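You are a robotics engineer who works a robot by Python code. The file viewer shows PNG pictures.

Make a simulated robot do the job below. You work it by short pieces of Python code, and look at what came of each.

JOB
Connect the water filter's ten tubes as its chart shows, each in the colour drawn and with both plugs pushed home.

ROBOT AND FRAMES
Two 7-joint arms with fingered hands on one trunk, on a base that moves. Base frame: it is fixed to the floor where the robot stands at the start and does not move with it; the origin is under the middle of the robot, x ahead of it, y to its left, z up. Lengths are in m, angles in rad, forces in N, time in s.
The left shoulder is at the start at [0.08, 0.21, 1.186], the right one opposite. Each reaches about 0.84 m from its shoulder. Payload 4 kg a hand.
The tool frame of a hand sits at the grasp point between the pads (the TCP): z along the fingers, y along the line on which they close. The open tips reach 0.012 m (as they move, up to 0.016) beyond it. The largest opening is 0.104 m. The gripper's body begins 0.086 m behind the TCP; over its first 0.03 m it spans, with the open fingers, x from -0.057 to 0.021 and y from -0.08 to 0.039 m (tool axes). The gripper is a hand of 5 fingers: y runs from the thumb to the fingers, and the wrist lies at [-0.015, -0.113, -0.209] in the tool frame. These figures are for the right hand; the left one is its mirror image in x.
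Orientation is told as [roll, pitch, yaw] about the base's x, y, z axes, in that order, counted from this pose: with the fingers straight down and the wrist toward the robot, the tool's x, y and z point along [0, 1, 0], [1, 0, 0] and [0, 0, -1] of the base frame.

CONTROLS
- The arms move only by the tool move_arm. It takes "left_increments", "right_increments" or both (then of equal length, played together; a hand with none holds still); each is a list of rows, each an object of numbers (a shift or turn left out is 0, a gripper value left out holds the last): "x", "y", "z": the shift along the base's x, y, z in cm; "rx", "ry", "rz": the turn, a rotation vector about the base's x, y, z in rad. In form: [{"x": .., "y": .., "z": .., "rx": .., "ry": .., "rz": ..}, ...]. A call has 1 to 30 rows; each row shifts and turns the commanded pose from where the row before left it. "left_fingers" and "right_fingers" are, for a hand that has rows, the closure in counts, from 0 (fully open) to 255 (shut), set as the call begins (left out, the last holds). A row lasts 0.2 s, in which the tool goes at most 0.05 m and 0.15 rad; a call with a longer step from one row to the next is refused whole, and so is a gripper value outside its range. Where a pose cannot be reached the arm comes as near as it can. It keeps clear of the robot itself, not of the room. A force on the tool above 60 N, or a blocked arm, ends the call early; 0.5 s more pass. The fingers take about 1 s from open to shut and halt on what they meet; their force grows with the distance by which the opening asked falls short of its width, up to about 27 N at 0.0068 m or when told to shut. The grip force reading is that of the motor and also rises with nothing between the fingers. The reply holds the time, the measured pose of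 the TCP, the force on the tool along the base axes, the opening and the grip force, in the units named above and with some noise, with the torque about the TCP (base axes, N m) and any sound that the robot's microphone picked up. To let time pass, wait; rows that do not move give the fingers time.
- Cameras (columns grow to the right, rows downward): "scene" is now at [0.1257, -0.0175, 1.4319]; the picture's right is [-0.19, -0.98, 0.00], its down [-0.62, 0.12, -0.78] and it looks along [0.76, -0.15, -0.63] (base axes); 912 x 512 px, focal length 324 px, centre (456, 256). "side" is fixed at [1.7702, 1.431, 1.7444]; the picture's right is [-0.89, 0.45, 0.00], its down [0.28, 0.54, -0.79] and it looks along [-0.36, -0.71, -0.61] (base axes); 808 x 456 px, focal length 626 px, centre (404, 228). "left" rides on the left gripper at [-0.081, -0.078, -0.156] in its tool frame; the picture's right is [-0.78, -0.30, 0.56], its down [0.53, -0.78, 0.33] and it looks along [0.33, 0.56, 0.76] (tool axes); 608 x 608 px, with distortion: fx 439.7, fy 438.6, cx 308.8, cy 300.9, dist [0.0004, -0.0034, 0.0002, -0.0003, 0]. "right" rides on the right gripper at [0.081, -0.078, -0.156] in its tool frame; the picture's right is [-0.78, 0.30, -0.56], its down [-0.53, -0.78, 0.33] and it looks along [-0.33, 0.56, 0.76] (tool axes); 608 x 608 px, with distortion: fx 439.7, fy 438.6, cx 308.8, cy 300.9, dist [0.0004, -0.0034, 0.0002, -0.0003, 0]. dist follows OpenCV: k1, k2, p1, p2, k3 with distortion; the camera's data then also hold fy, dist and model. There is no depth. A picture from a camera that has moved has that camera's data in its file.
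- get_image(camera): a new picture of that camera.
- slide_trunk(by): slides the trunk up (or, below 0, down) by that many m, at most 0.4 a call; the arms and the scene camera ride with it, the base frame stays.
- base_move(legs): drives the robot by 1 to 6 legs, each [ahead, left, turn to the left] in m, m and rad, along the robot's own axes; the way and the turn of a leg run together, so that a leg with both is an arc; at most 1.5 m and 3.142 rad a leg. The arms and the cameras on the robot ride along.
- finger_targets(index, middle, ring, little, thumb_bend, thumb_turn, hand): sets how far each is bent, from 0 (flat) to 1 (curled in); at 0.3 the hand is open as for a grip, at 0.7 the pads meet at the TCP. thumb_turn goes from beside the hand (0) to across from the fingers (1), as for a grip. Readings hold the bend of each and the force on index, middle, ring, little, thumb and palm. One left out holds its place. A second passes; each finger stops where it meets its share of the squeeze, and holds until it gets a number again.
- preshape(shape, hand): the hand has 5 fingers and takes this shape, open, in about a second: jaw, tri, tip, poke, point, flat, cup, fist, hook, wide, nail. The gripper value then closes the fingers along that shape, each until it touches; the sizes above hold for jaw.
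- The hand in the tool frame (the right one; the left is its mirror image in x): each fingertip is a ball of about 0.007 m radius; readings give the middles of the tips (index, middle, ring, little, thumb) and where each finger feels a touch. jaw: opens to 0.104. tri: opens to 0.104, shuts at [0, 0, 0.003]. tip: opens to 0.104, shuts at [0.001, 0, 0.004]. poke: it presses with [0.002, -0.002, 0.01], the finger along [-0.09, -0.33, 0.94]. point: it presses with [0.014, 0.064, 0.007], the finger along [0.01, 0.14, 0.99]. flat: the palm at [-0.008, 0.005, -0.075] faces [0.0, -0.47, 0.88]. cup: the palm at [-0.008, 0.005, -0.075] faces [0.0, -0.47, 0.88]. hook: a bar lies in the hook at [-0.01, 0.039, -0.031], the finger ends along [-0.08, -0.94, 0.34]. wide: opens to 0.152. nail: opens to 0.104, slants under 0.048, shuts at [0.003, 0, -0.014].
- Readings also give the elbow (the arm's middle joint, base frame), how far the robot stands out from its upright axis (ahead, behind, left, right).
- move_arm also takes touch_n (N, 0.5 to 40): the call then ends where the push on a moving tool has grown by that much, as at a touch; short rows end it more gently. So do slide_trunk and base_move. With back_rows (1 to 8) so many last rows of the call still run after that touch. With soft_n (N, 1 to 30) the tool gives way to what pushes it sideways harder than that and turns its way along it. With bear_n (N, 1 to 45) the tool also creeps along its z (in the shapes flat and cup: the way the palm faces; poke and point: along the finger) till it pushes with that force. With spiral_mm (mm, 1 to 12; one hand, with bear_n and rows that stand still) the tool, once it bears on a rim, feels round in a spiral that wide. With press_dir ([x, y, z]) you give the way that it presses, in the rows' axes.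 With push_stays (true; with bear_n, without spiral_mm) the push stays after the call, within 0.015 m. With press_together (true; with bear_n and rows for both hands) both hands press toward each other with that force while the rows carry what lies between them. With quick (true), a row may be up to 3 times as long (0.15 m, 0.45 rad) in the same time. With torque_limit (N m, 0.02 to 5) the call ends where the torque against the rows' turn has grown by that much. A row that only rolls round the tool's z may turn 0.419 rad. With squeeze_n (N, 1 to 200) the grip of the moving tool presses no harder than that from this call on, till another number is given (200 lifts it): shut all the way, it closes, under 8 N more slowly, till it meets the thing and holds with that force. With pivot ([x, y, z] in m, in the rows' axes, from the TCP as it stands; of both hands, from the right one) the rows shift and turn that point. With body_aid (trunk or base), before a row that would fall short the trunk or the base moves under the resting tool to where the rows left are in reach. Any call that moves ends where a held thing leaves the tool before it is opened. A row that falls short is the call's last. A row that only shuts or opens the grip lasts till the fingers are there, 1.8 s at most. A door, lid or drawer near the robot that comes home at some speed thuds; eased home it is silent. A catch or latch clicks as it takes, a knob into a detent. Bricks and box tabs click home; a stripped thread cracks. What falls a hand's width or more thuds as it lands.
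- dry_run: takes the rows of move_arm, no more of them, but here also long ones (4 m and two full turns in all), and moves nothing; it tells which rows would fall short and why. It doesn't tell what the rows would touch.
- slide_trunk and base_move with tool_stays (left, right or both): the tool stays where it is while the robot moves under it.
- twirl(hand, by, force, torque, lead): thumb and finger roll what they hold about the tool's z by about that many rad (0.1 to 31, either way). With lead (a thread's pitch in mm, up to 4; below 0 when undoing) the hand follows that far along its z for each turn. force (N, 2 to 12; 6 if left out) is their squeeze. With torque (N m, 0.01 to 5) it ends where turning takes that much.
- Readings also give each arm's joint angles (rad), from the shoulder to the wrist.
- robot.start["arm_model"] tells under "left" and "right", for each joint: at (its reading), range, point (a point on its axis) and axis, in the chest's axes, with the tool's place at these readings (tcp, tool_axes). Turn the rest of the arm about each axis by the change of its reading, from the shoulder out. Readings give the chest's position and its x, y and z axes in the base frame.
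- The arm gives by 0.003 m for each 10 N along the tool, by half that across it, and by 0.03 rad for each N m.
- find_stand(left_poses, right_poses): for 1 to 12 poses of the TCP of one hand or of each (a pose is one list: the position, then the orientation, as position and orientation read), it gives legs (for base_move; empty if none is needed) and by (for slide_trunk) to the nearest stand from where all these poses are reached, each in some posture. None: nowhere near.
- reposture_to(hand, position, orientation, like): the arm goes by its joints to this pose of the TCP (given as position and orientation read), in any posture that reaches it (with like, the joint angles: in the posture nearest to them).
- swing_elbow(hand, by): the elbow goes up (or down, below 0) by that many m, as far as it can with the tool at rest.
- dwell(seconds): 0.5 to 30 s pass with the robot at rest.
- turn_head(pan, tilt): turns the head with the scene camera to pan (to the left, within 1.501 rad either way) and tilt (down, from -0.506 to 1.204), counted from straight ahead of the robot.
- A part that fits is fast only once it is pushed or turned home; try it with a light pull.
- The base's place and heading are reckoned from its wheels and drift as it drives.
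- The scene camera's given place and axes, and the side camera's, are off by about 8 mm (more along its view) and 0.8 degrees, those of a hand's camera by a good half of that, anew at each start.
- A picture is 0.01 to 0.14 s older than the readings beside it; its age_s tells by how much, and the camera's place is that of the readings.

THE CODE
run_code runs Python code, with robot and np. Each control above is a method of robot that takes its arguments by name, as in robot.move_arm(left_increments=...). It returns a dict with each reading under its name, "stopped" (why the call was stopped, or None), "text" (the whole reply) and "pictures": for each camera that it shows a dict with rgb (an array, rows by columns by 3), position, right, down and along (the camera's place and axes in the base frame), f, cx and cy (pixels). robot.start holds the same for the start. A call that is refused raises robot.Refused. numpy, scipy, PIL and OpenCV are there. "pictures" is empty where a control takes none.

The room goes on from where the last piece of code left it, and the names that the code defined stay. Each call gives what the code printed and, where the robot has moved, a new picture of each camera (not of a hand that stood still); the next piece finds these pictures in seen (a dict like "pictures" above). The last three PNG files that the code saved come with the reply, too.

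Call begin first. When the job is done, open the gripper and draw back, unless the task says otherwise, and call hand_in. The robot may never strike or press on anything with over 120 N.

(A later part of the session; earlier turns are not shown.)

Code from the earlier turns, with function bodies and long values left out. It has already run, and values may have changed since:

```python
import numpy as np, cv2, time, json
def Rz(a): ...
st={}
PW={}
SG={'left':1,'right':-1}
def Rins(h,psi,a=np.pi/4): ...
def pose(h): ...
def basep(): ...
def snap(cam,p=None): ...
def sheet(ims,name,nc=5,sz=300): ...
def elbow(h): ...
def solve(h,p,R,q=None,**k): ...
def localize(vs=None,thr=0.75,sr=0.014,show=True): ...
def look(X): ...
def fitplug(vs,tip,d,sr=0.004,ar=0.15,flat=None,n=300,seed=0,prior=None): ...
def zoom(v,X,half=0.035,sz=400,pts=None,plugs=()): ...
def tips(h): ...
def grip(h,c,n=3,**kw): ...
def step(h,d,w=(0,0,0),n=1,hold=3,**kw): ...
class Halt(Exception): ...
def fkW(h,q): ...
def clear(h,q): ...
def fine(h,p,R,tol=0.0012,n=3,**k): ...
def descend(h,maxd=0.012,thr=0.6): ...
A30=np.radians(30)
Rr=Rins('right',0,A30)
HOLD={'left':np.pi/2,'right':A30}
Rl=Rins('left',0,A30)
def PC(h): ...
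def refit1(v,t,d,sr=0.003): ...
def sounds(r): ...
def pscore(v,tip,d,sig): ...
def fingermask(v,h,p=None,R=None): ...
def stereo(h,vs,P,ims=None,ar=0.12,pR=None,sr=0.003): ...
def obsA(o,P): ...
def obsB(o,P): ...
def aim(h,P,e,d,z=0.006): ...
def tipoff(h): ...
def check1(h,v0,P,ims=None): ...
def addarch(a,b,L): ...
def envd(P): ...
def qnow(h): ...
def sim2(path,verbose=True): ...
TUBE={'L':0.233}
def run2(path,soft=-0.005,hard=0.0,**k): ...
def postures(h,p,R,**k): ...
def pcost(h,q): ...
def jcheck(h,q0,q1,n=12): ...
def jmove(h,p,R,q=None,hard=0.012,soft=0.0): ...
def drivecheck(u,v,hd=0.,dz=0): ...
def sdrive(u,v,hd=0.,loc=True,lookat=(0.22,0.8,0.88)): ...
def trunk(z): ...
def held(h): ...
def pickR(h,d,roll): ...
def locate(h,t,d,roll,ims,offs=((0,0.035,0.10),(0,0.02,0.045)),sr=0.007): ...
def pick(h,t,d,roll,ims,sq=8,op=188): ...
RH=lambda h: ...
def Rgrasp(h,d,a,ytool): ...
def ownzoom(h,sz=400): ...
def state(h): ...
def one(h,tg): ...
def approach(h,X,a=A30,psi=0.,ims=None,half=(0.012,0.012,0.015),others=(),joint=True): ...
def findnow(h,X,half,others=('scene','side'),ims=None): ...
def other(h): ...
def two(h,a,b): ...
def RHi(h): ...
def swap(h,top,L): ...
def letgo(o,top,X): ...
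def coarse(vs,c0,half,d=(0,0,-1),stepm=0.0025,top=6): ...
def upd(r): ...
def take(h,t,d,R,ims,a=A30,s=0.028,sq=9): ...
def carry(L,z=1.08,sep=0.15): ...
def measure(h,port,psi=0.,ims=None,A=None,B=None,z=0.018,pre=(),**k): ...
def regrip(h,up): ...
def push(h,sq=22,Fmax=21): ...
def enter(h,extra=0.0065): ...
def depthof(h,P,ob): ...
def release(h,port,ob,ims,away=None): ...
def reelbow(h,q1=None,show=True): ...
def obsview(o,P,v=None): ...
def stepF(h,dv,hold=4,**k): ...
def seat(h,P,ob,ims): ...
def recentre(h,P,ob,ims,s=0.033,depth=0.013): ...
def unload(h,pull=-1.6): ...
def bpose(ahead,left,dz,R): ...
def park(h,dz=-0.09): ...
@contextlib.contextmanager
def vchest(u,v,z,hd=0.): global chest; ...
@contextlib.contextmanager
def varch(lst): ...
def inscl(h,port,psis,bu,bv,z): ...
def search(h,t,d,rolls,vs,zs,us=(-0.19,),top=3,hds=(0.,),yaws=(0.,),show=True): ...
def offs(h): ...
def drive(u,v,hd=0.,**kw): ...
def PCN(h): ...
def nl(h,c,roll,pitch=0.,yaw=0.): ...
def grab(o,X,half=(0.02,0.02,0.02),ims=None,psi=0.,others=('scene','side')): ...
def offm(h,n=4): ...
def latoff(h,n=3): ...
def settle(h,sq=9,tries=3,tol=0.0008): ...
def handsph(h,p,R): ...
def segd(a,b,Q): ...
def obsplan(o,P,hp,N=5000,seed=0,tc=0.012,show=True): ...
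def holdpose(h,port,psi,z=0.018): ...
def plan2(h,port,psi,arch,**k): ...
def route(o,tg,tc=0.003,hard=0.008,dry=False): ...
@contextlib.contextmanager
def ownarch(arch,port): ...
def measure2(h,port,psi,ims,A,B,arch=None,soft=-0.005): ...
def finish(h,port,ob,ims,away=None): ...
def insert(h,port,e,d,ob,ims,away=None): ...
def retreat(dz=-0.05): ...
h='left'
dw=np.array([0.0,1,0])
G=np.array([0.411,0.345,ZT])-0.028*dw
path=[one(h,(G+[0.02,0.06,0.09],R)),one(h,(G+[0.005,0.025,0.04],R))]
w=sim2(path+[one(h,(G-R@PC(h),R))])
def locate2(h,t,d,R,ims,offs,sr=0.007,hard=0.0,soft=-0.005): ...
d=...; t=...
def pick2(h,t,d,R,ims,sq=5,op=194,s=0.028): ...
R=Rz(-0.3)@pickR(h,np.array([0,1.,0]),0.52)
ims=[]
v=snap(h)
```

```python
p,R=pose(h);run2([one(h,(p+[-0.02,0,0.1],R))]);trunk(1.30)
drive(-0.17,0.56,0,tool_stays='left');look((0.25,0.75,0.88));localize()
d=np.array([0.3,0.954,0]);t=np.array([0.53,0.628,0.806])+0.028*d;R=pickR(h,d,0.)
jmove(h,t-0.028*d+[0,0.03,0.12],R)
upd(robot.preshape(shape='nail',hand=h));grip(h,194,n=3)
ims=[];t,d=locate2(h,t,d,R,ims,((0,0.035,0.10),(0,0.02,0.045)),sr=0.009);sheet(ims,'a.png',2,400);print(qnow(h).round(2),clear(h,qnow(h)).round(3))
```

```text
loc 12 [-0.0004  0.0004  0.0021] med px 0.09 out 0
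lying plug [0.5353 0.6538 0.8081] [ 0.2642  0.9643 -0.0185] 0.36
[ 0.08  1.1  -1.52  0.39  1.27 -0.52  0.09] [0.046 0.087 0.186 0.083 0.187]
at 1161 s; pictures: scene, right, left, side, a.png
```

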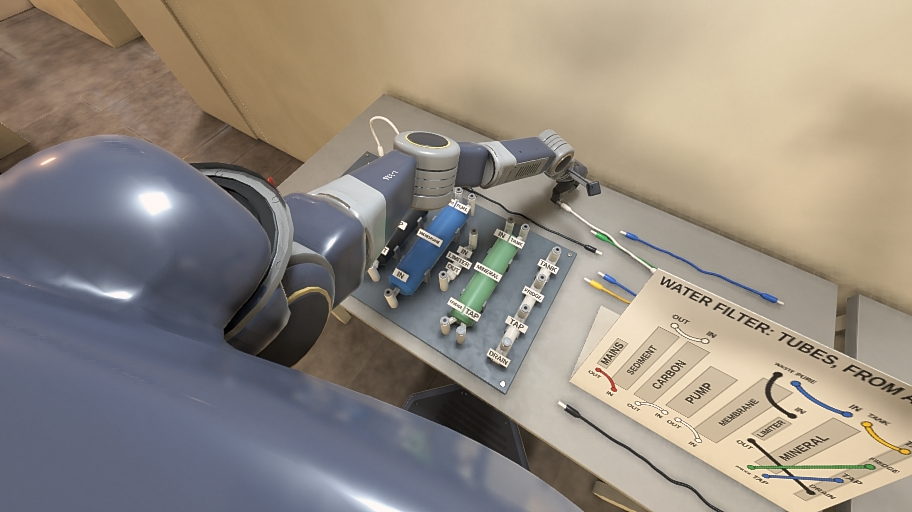

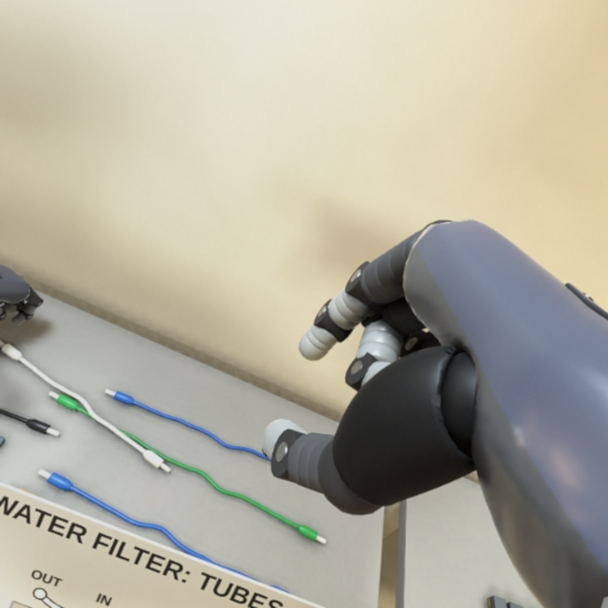

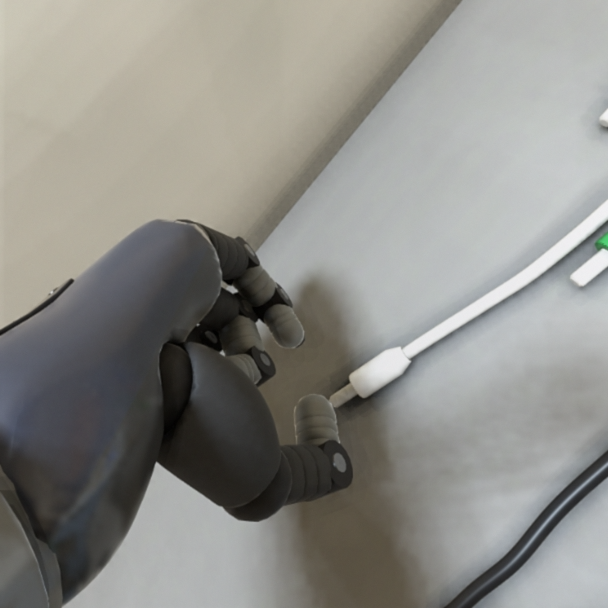

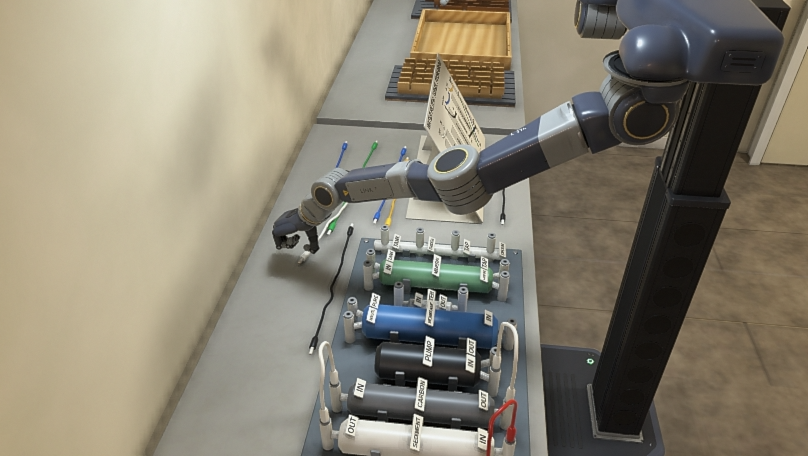

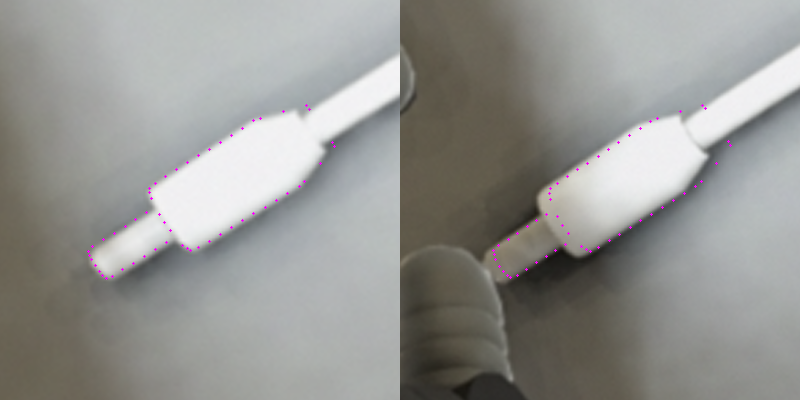

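```python
upd(robot.slide_trunk(by=-0.07,tool_stays='left'));print(qnow(h).round(2),clear(h,qnow(h)).round(3))
v=snap(h);t,d,s=refit1(v,t,d);print(t,d,s)
R=pickR(h,np.r_[d[:2],0]/np.linalg.norm(d[:2]),0.);ims=[]
try: pick2(h,t,d,R,ims)
finally: sheet(ims,'a.png',2,400)
print(offm(h))
```

```text
[ 0.22  1.23 -1.63  0.67  1.21 -0.65  0.3 ] [0.047 0.086 0.183 0.086 0.145]
[0.5352 0.6559 0.8085] [ 0.2584  0.9654 -0.0358] 0.48380059724129687
touch at [-0.7  1.   0.9] [1.1, 0.0, 0.0, 0.0, 0.0, 0.1] [[-0.0061, 0.015, -0.0064], None, None, None, None]
left 1175 gap 0.0091 ff 6.8 3.8 touch [[-0.0052, 0.0085, -0.0105], [-0.0037, -0.0073, -0.0155]]
left 1177 gap 0.0076 ff 6.6 6.6 touch [[-0.0036, 0.005, -0.0143], [-0.0033, -0.0074, -0.0154]]
[-0.2  0.1  0.1]
[-0.5  0.2  0.5]
at 1179 s; pictures: scene, right, left, side, a.png
```

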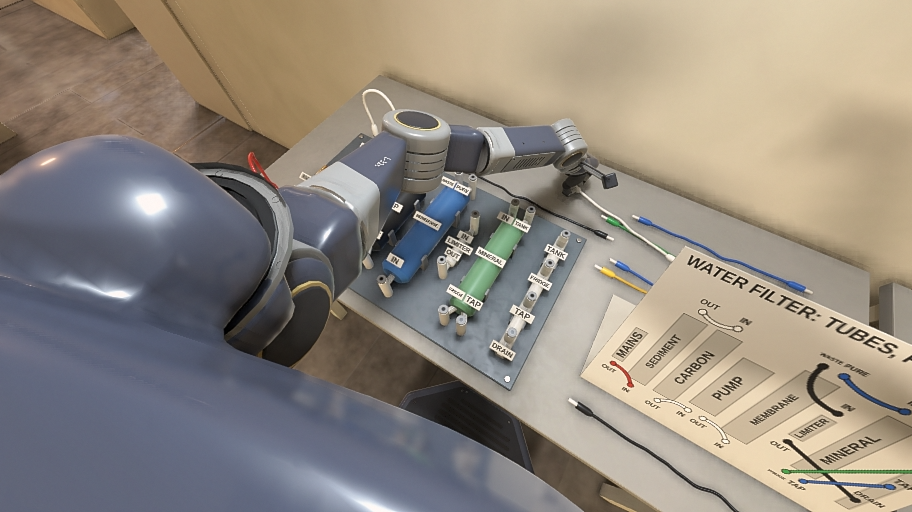

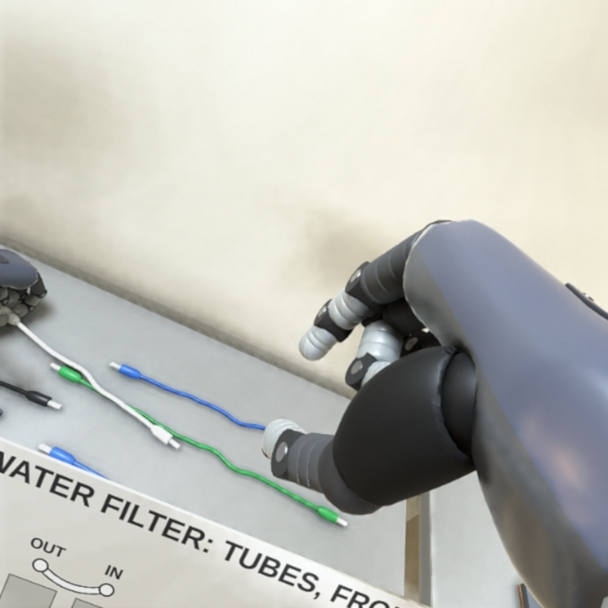

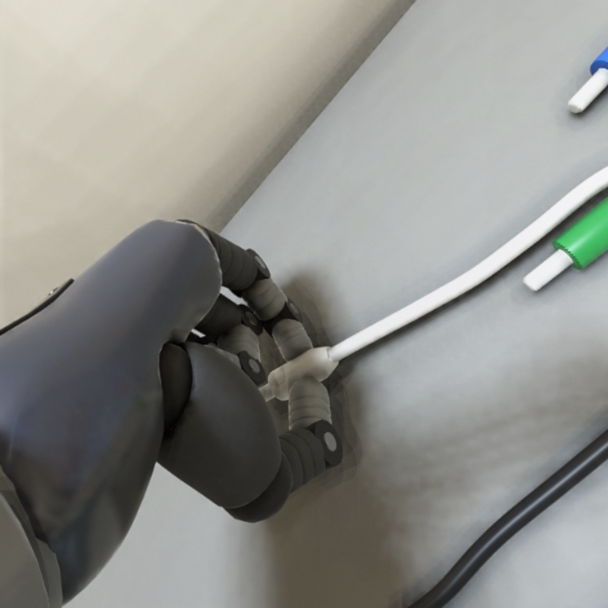

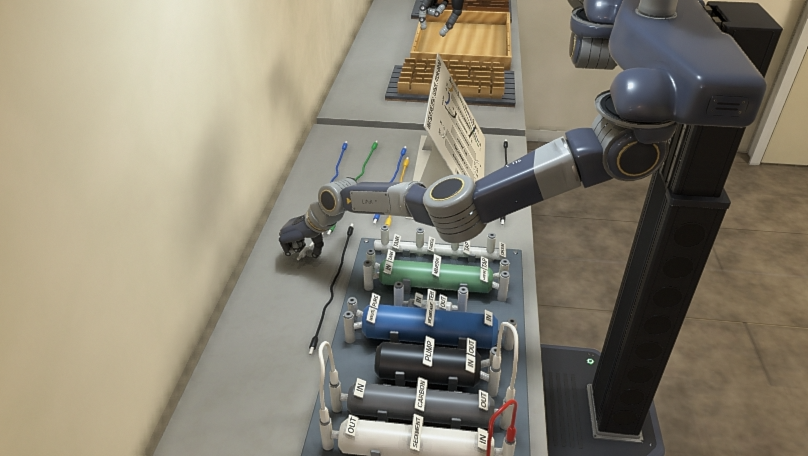

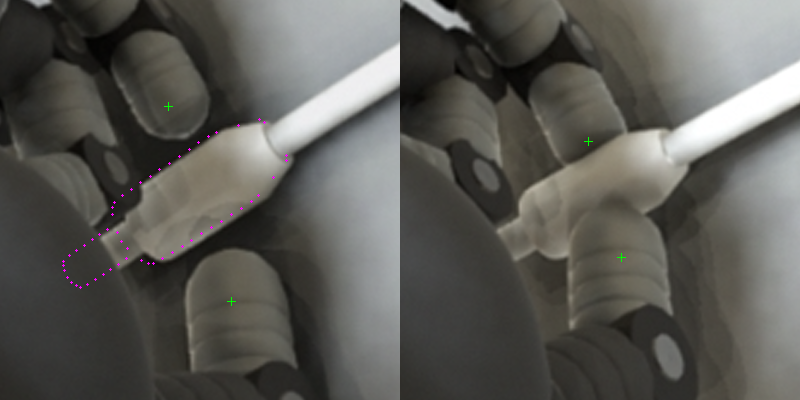

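```python
def chk(h):
    x=offs(h);print(h,round(st['time_s']),'gap',st[h+'_finger_gap'],'f',st[h+'_finger forces'][0],'off',x)
    if x is None: raise Halt('lost touch')
TUBE['L']=0.233
run2([nl(h,(0.51,0.62,0.92),-0.2,0.05,-0.15)],ds=0.02,dr=0.08);chk(h)
trunk(1.31);chk(h)
for p_ in(nl(h,(0.48,0.60,1.09),-0.5,0.15),nl(h,(0.45,0.62,1.20),-0.6,0.25)): run2([p_],ds=0.02,dr=0.08);chk(h)
trunk(1.39);sdrive(-0.26,0.78,0,lookat=(0.25,0.8,0.95));chk(h)
top=np.array([0.28,0.86,1.27]);run2([nl(h,top,-0.55,0.3)],ds=0.02);chk(h)
o='right';grip(o,165,n=1);X=top+[0.01,-0.06,-0.281]
jmove(o,X+[-0.03,-0.10,0.04],Rins(o,0,A30));chk(h)
def show3(o,X,half=0.07):
    vs=[snap(c) for c in(o,'scene','side')];sheet([zoom(v,X+[0,0,0.02],half=half,pts=[X]) for v in vs],'a.png',3,400);return vs
vs=show3(o,X)
```

```text
left 1180 gap 0.0076 f 6.6 off [-0.5 -0.2  1. ]
left 1182 gap 0.0076 f 6.6 off [-0.2  0.5  0.7]
left 1184 gap 0.0076 f 6.5 off [-0.   0.4  0.6]
left 1186 gap 0.0075 f 7.3 off [ 0.6  0.7 -0.3]
loc 13 [ 0.001  -0.0023 -0.0004] med px 0.09 out 0
base [-0.2538  0.7715 -0.0074] chest z 1.387
left 1193 gap 0.0072 f 7.3 off [ 0.6  0.6 -0.1]
left 1194 gap 0.0072 f 7.3 off [ 0.5  0.2 -0.4]
left 1200 gap 0.0069 f 6.9 off [ 0.2  0.8 -0.2]
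at 1200 s; pictures: scene, right, left, side, a.png
```

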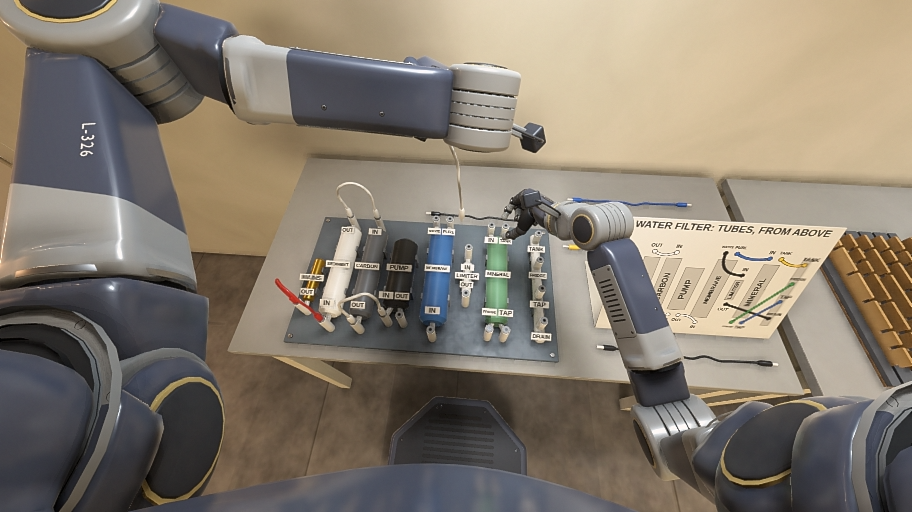

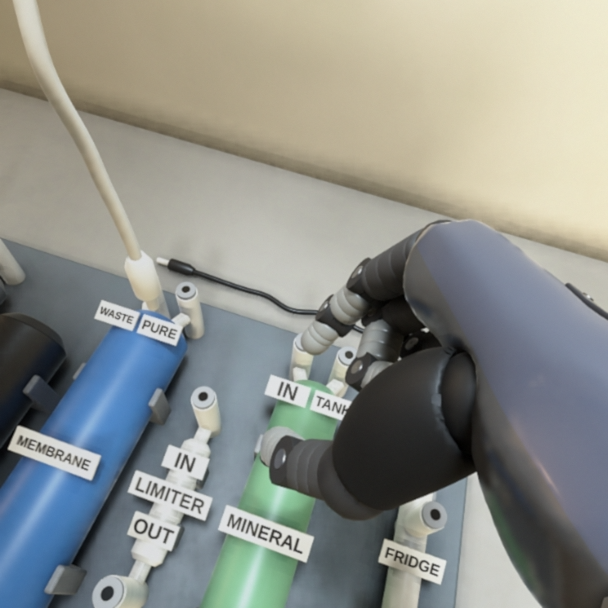

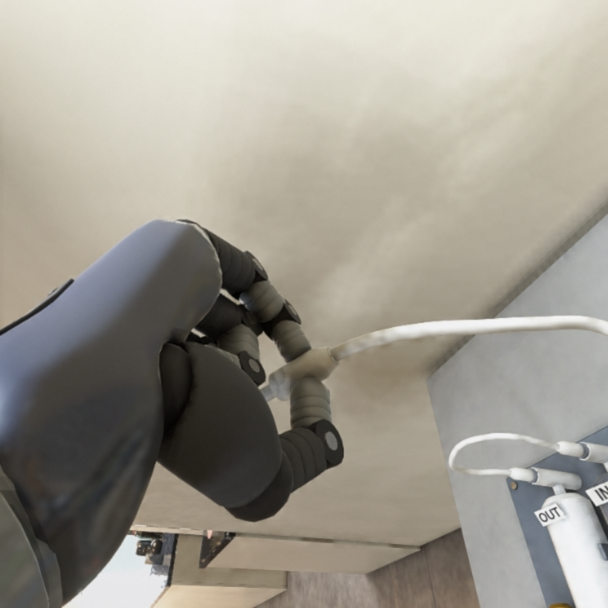

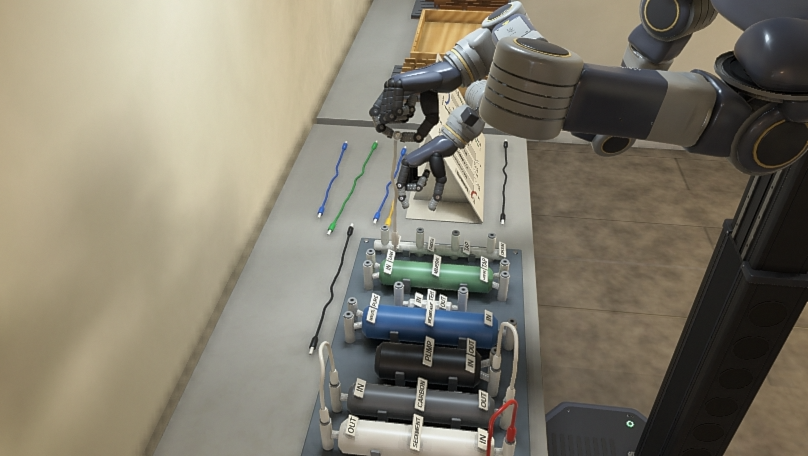

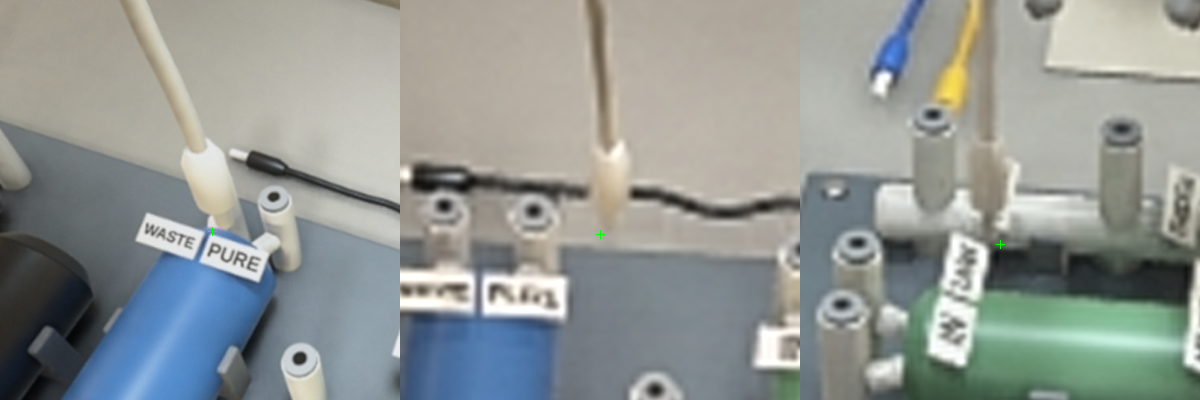

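```python
ims=[]
try:
    grab(o,X+[0.004,-0.003,-0.002],(0.006,0.006,0.006),ims);settle(o);ims.append(ownzoom(o))
finally: sheet(ims,'a.png',6,270);chk(h)
```

```text
hanging [0.2949 0.7976 0.9887] [ 0.0144  0.017  -0.9998] 0.36
hanging [0.29   0.7981 0.9882] [ 0.0205  0.0039 -0.9998] 0.36
 err mm [ 1.5 -2.2  1.2] lat 2.2 0.29
 err mm [-0.1  0.2  0.2] lat -0.2 0.31
right 1210 gap 0.0107 ff 3.7 3.6 touch [[0.0015, 0.0061, 0.0023], [0.0015, -0.0071, 0.0033]]
right 1210 gap 0.0097 ff 7.6 7.6 touch [[0.0012, 0.0068, 0.0037], [0.0003, -0.0062, 0.0034]]
[0.2 0.9 0.5]
  lat by tips 0.2 by pc 0.0 gap 0.0097 7.5
right 1211 gap 0.0097 ff 7.5 7.6 touch [[0.0003, 0.0059, 0.0035], [-0.0004, -0.0055, 0.0032]]
left 1211 gap 0.0068 f 7.4 off [-0.3  0.6  0.2]
at 1211 s; pictures: scene, right, side, a.png
```

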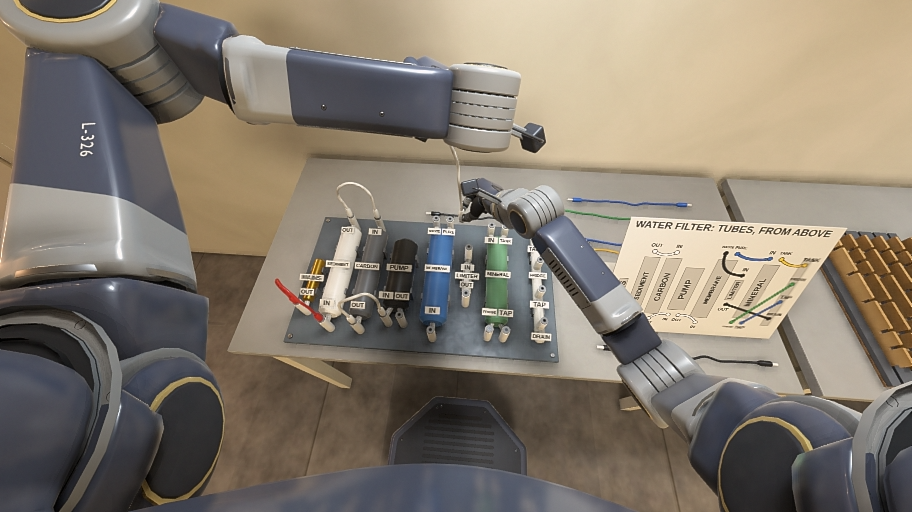

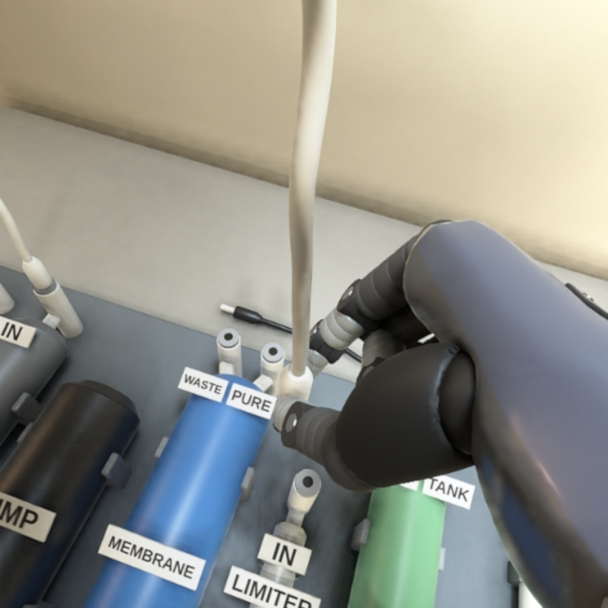

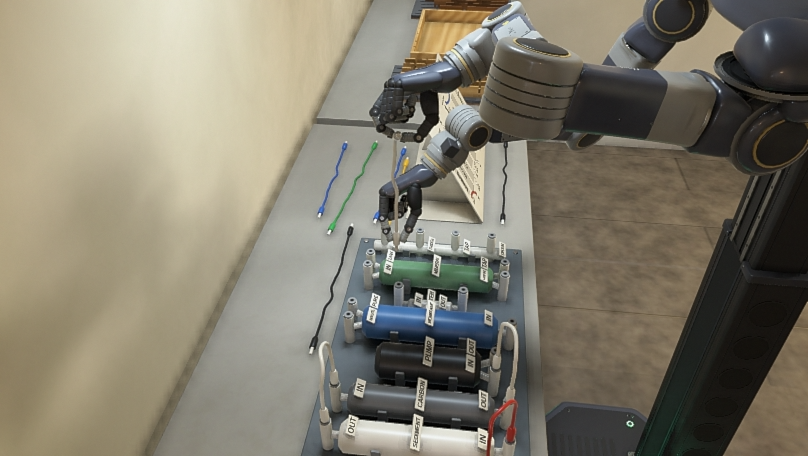

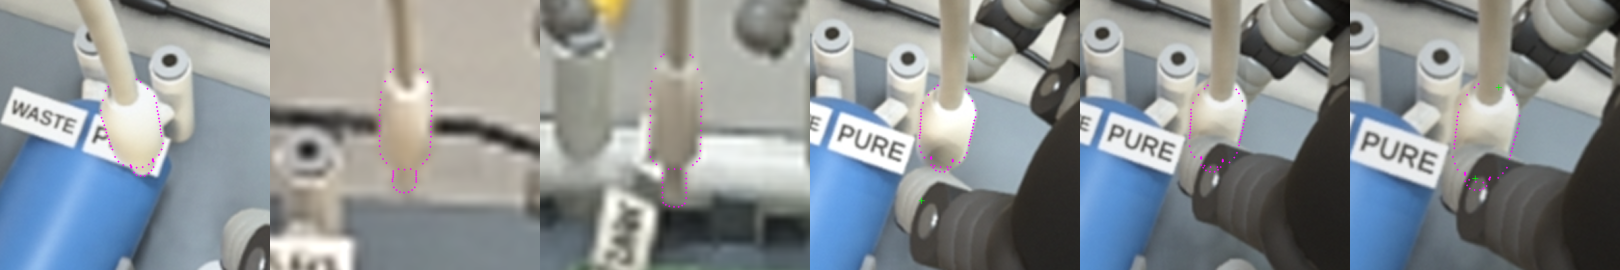

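```python
top=np.array([0.28,0.80,1.25]);run2(swap(o,top,0.233),ds=0.025);chk(o);chk(h)
X=top+[-0.006,0.11,-0.228];letgo(h,top,X+[-0.014,0,0]);chk(o)
vs=show3(h,X)
```

```text
off left 0.0043 0.009 [0.2763 0.9673 1.1859]
off left 0.0057 0.008 [0.2835 0.9205 1.0676]
right 1216 gap 0.0079 f 8.1 off [0.1 1.7 0.6]
left 1216 gap 0.0068 f 7.5 off [-0.6  0.1 -0.2]
right 1225 gap 0.008 f 8.2 off [-0.1  1.1  1. ]
at 1225 s; pictures: scene, right, left, side, a.png
```

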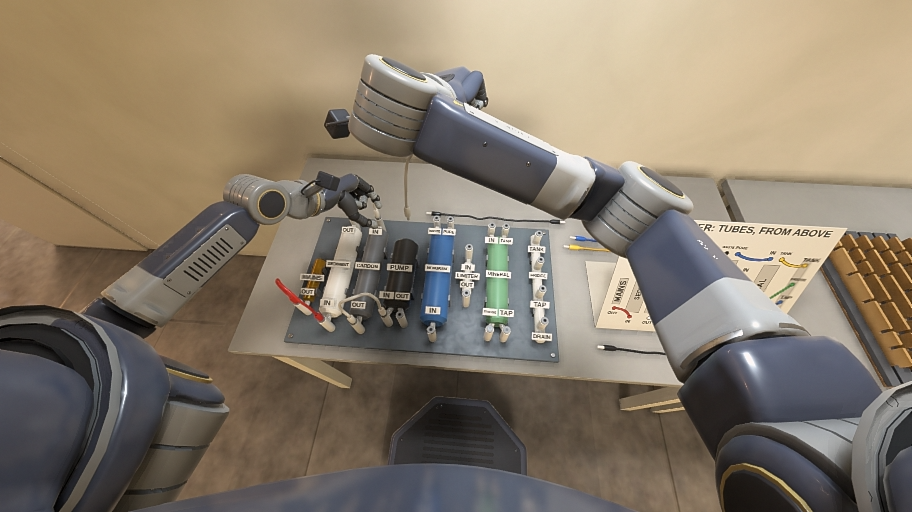

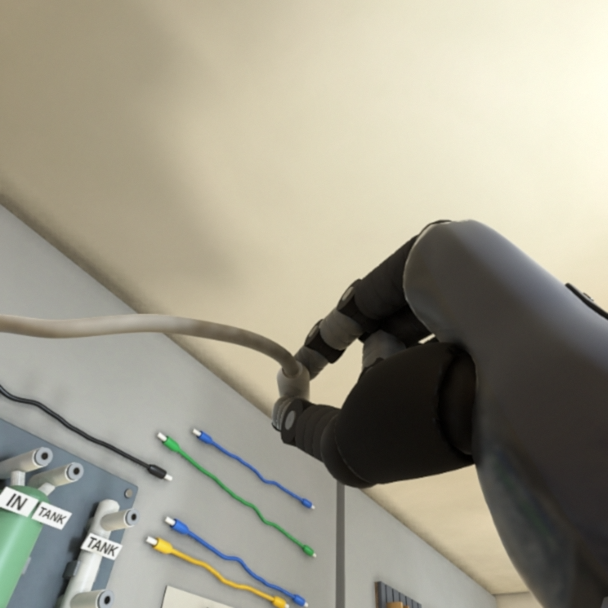

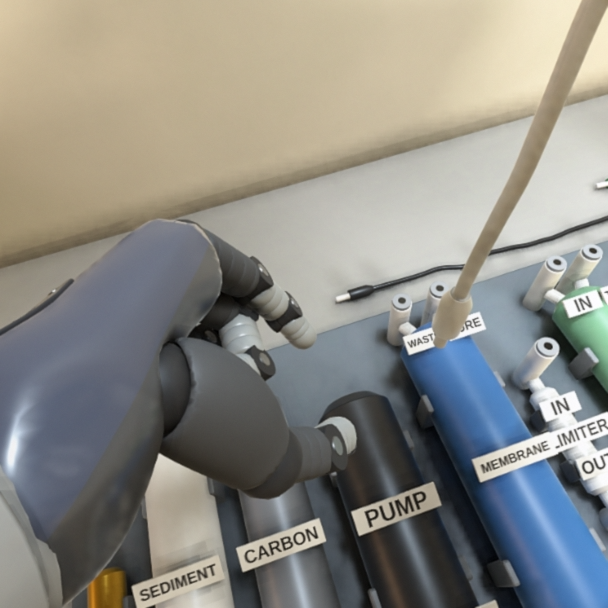

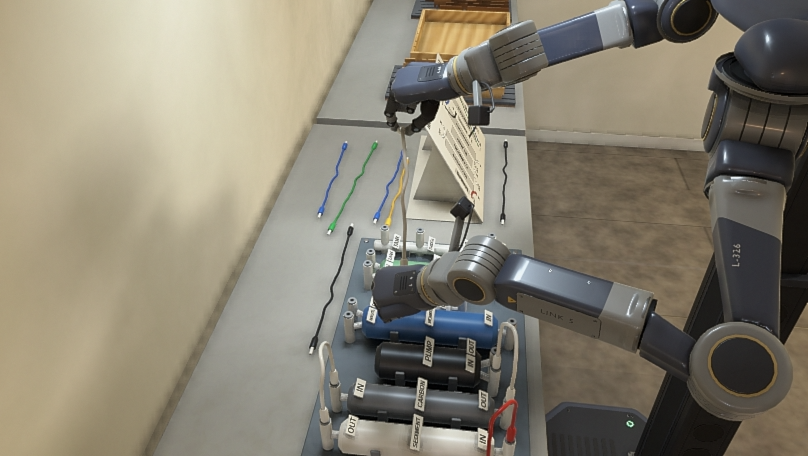

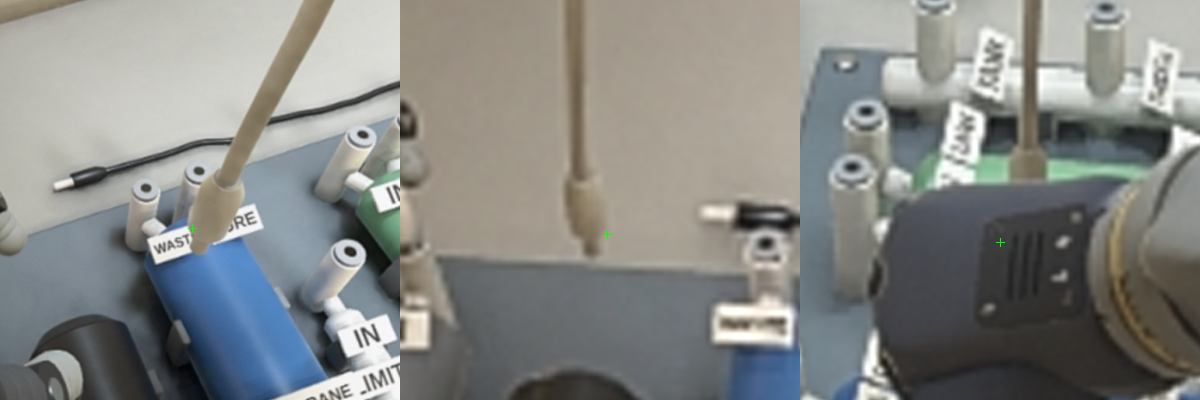

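```python
ims=[]
try:
    grab(h,X+[-0.010,0.005,0.0],(0.008,0.008,0.008),ims,others=('scene',));settle(h);ims.append(ownzoom(h))
finally: sheet(ims,'a.png',6,270);chk(o)
```

```text
hanging [0.2637 0.9135 1.0269] [ 0.0123  0.0426 -0.999 ] 0.4
hanging [0.2658 0.9133 1.024 ] [ 0.0161  0.0422 -0.999 ] 0.43
 err mm [ 2.4 -1.6 -0. ] lat 1.6 0.33
 err mm [ 1.1  1.  -0.1] lat -1.0 0.33
 err mm [0.9 0.4 0.4] lat -0.4 0.33
left 1234 gap 0.0084 ff 4.6 4.6 touch [[-0.0012, 0.0067, 0.0035], [-0.0003, -0.0063, 0.0031]]
left 1235 gap 0.0062 ff 9.2 9.1 touch [[-0.0014, 0.0063, 0.0037], [-0.0005, -0.006, 0.0034]]
[-0.3  1.1  0.1]
  lat by tips 0.1 by pc 0.2 gap 0.0062 9.1
left 1236 gap 0.0062 ff 9.1 9.0 touch [[-0.0007, 0.0058, 0.0036], [0.0003, -0.0061, 0.003]]
right 1236 gap 0.008 f 8.2 off [-0.5  0.6 -0.3]
at 1236 s; pictures: scene, left, side, a.png
```

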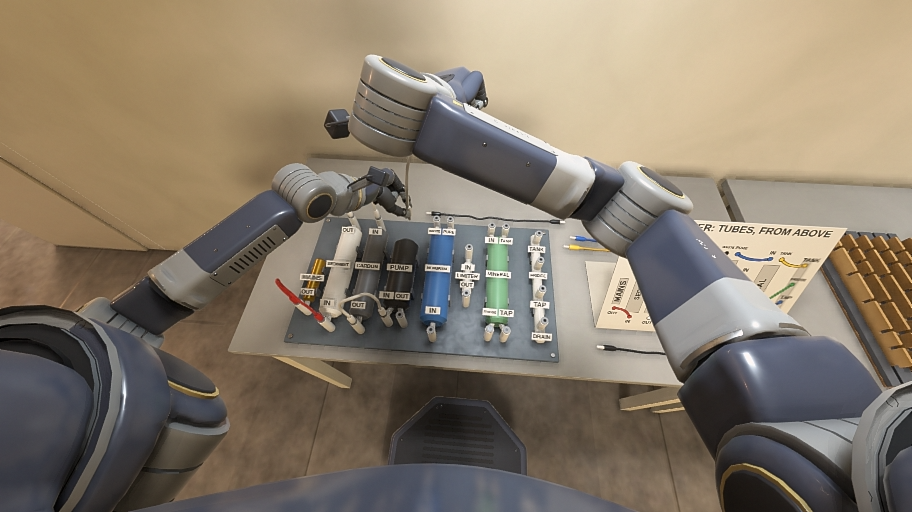

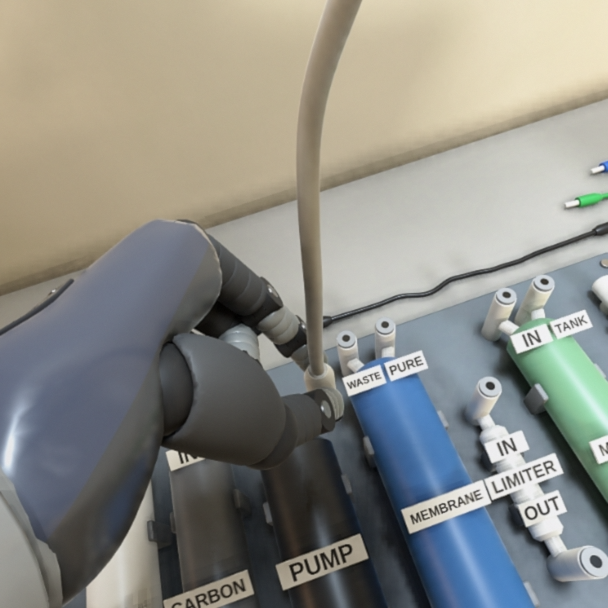

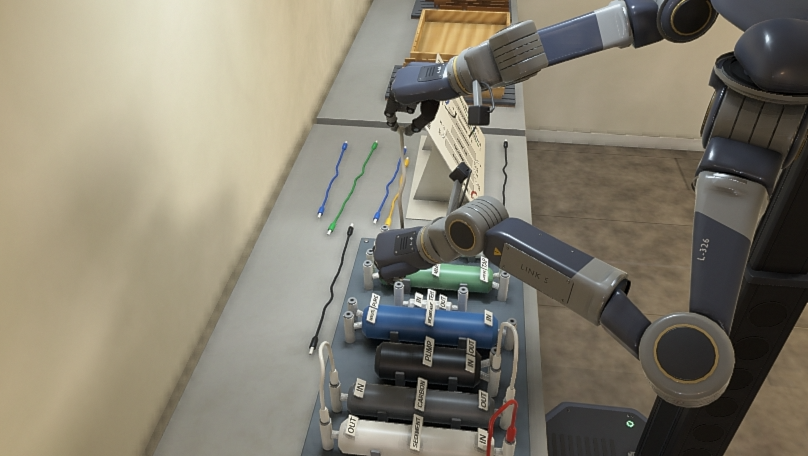

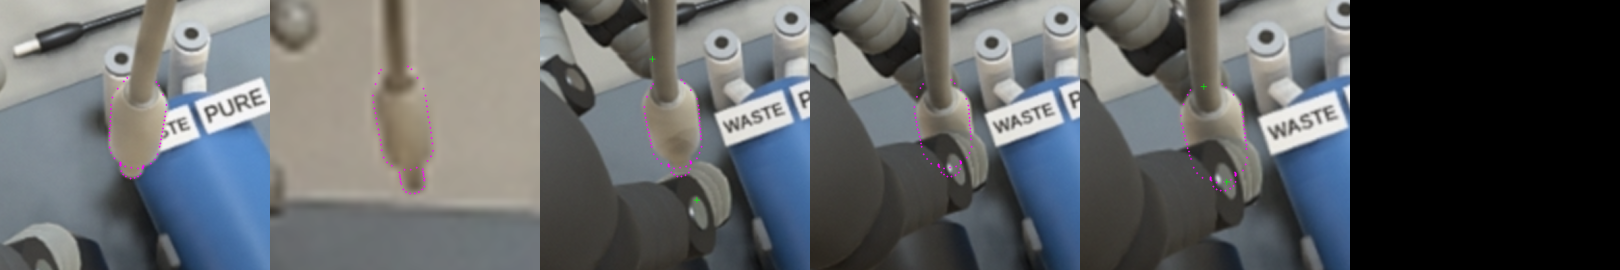

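```python
def tostand(u,v,L,z=1.10,ahead=0.60,lookat=(0.2,0.85,0.88)):
    carry(L,z=z);b=basep();c=np.array([b[0]+ahead,b[1],z])
    run2([((c+[0,0.075,0],Rl),(c-[0,0.075,0],Rr))],ds=0.025,quiet=True)
    for hh in SG: reelbow(hh,show=False)
    sdrive(u,v,0,lookat=lookat)
    for hh in SG: chk(hh)
tostand(-0.50,0.89,0.233)
h='right';o='left';port='pump_out';psi=0.
for z in(0.018,-0.014):
    q,e=solve(h,*holdpose(h,port,psi,z),qnow(h),it=40);print(psi,z,round(e,4),clear(h,q).round(3),q.round(2))
A,B=obsplan(o,PW[port],holdpose(h,port,psi))
```

```text
loc 10 [ 0.0025 -0.0014  0.0023] med px 0.05 out 0
base [-0.4981  0.8918 -0.0038] chest z 1.387
left 1247 gap 0.0068 f 8.7 off [ 0.2  0.3 -0.4]
right 1247 gap 0.0083 f 8.0 off [-1.2  1.5  0.3]
0.0 0.018 0.0 [0.131 0.045 0.388 0.522 0.039] [ 0.18  0.62 -0.93  1.    0.55 -0.65  0.73]
0.0 -0.014 0.0 [0.099 0.013 0.379 0.522 0.039] [ 0.14  0.62 -0.93  0.88  0.6  -0.54  0.69]
obs 250 angle 0.73 [(array([-0.086,  0.158,  0.052]), np.float64(1.41), np.float64(0.86)), (array([-0.15 ,  0.03 ,  0.049]), np.float64(1.54), np.float64(0.12))]
at 1247 s; pictures: scene, right, left, side
```

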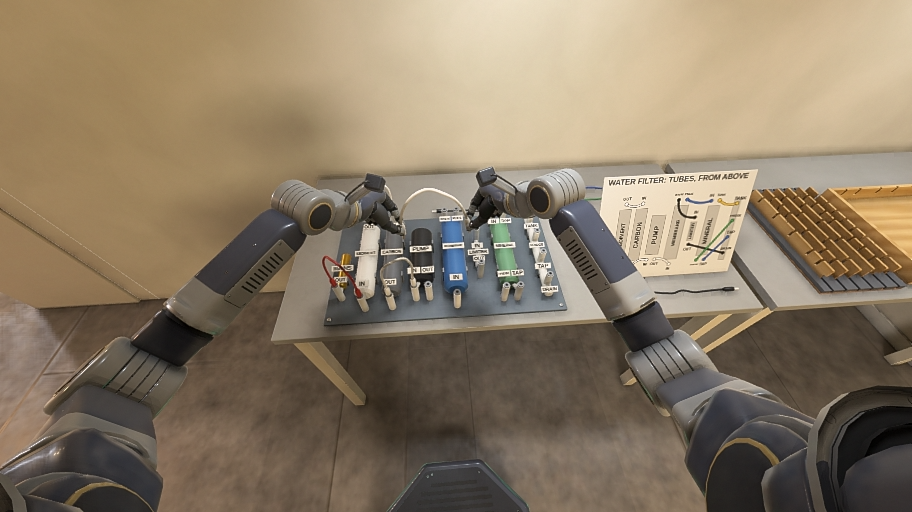

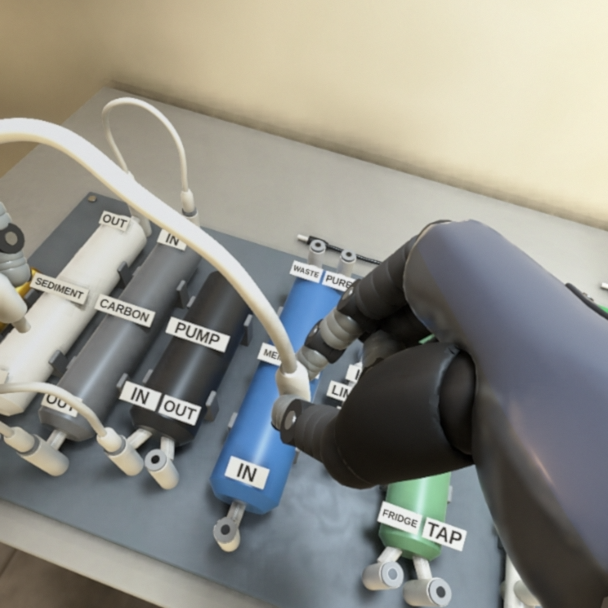

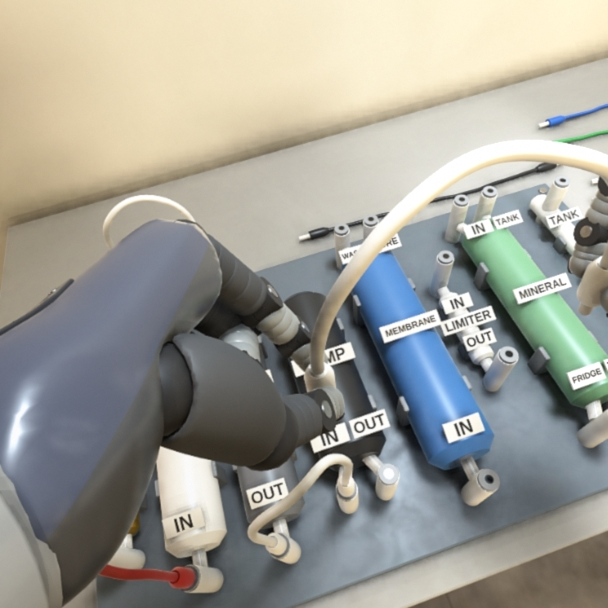

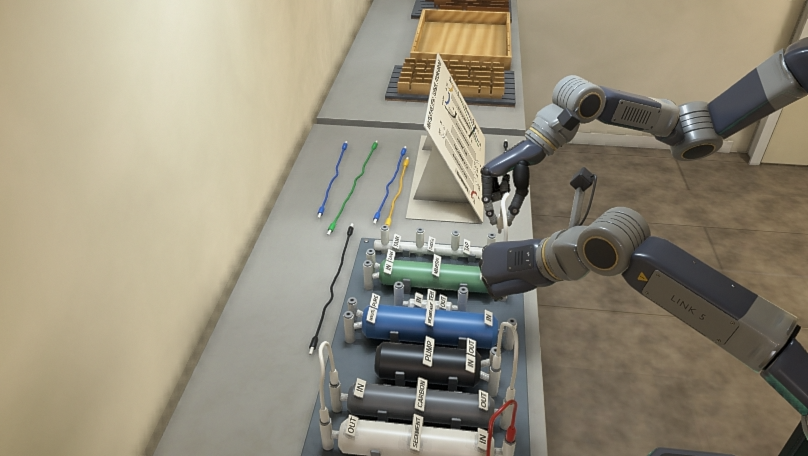

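```python
def measure3(h,port,psi,ims,A,B,soft=-0.005,zup=1.07):
    o=other(h);P=PW[port];hp=holdpose(h,port,psi,0.05);up=np.array([0,0,max(0,zup-hp[0][2])])
    path=[two(h,(hp[0]+up,hp[1]),(np.r_[A[0][:2],max(A[0][2],zup+0.005)],A[1])),two(h,hp,A),one(h,holdpose(h,port,psi,0.018))]
    w=sim2(path,verbose=False)
    if w[:,0].max()>0.003 or w[:,1].min()<0.005 or w[:,2].min()<0.005 or w[:,4].min()<soft or w[:,3].max()>TUBE['L']-0.02: sim2(path);raise Halt('path')
    run2(path,ds=0.02,hold=1,soft=soft,quiet=True);step(o,(0,0,0),hold=1)
    oa=obsview(o,P);route(o,B);ob=obsview(o,P)
    e,d=stereo(h,[oa,ob],P,ims,ar=0.25,sr=0.004);return P,e,d,oa,ob
ims=[]
try: P,e,d,oa,ob=measure3(h,port,psi,ims,A,B)
finally:
    if ims: sheet(ims,'a.png',2,400)
    chk(h);chk(o)
```

```text
stereo tip-port [ 0.6 -3.4 19.3] kin [ 0.8 -0.4 17.3] d [-0.082 -0.182 -0.98 ] 0.37
right 1256 gap 0.0084 f 8.2 off [-0.2  0.4  0.5]
left 1256 gap 0.0068 f 8.5 off [-0.2  0.3 -0.1]
at 1256 s; pictures: scene, right, left, side, a.png
```

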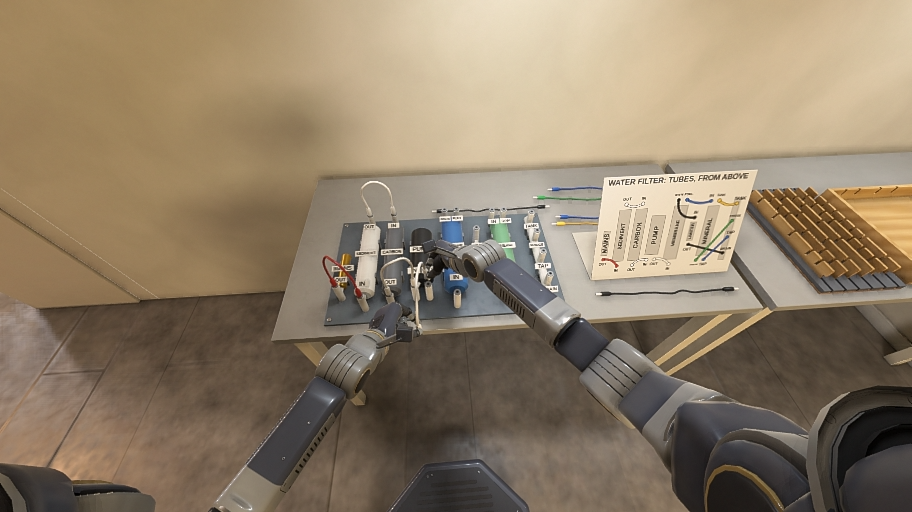

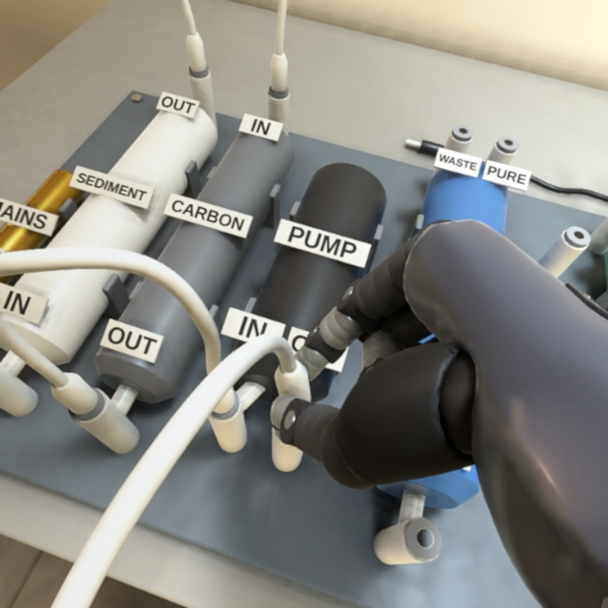

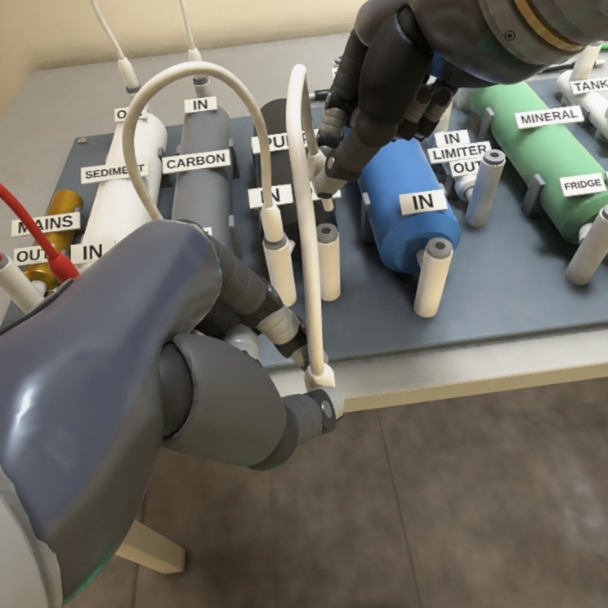

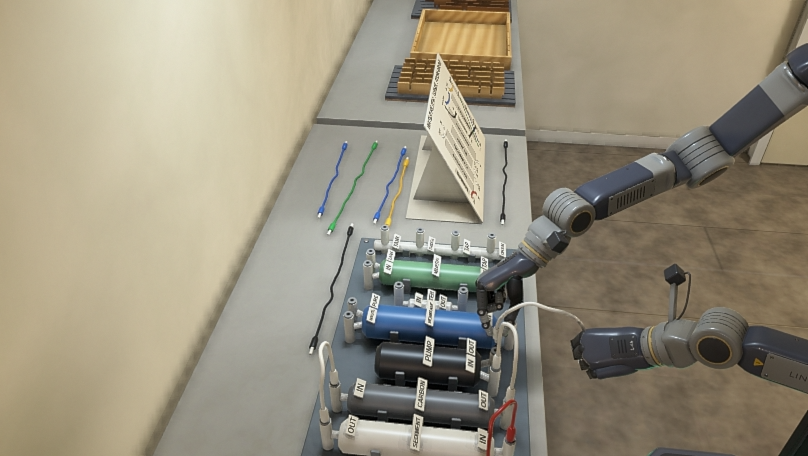

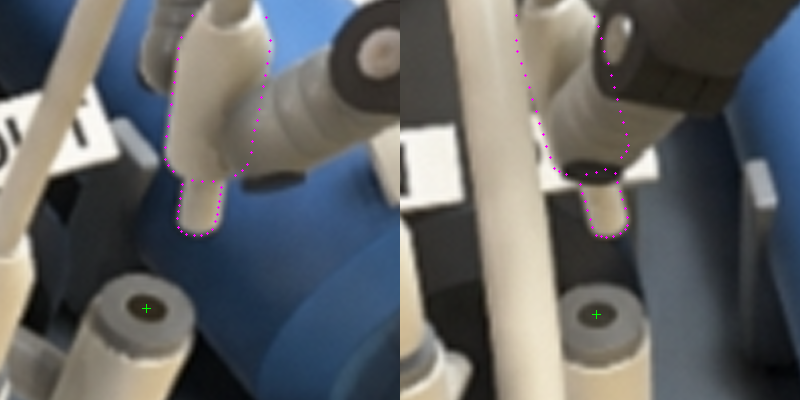

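```python
ims=[]
try: insert(h,port,e,d,ob,ims)
finally: sheet(ims,'a.png',4,400);chk(o)
```

```text
aimed [-1.5 -1.8  7.9]
 check side/up mm [-0.6 -0.6] offset [-1.4 -1.2  7.9]
 check side/up mm [0.6 0.2] offset [ 1.2 -0.8  5.9]
 enter [([1, -1, 6], 0.1), ([0, 1, 4], -0.2), ([0, 1, 3], -0.2), ([1, -1, 2], -0.2), ([0, 1, 0], 0.2), ([0, -1, -1], 0.1), ([0, 0, -4], 0.1), ([0, 0, -5], 2.0), ([1, 0, -5], 2.6), ([0, -1, -6], 4.5), ([0, -1, -7], 3.2), ([1, -1, -9], 3.3), ([1, 0, -10], 3.9), ([1, 0, -10], 5.5), ([2, 0, -11], 6.7)]
 recentre [-0.3]
 grip 20.1 [[0.001, 0.0061, 0.0026], [-0.0001, -0.0063, 0.0034]]
 push [([1, 1, -6], [-1, 0, 1], 20), ([1, 0, -9], [-1, 0, 5], 21), ([2, -1, -8], [-1, 0, 6], 21), ([1, 0, -9], [-2, 0, 9], 21), ([1, 1, -11], [-3, 0, 11], 21), ([1, 1, -10], [-1, 0, 12], 22), ([-1, -1, -16], [-2, 0, 13], 22)] ['heard: snap']
 unload [7.3, 5.7, 2.5, -0.1]
left 1300 gap 0.0072 f 8.6 off [-0.7 -0.3  0.1]
at 1300 s; pictures: scene, right, side, a.png
```

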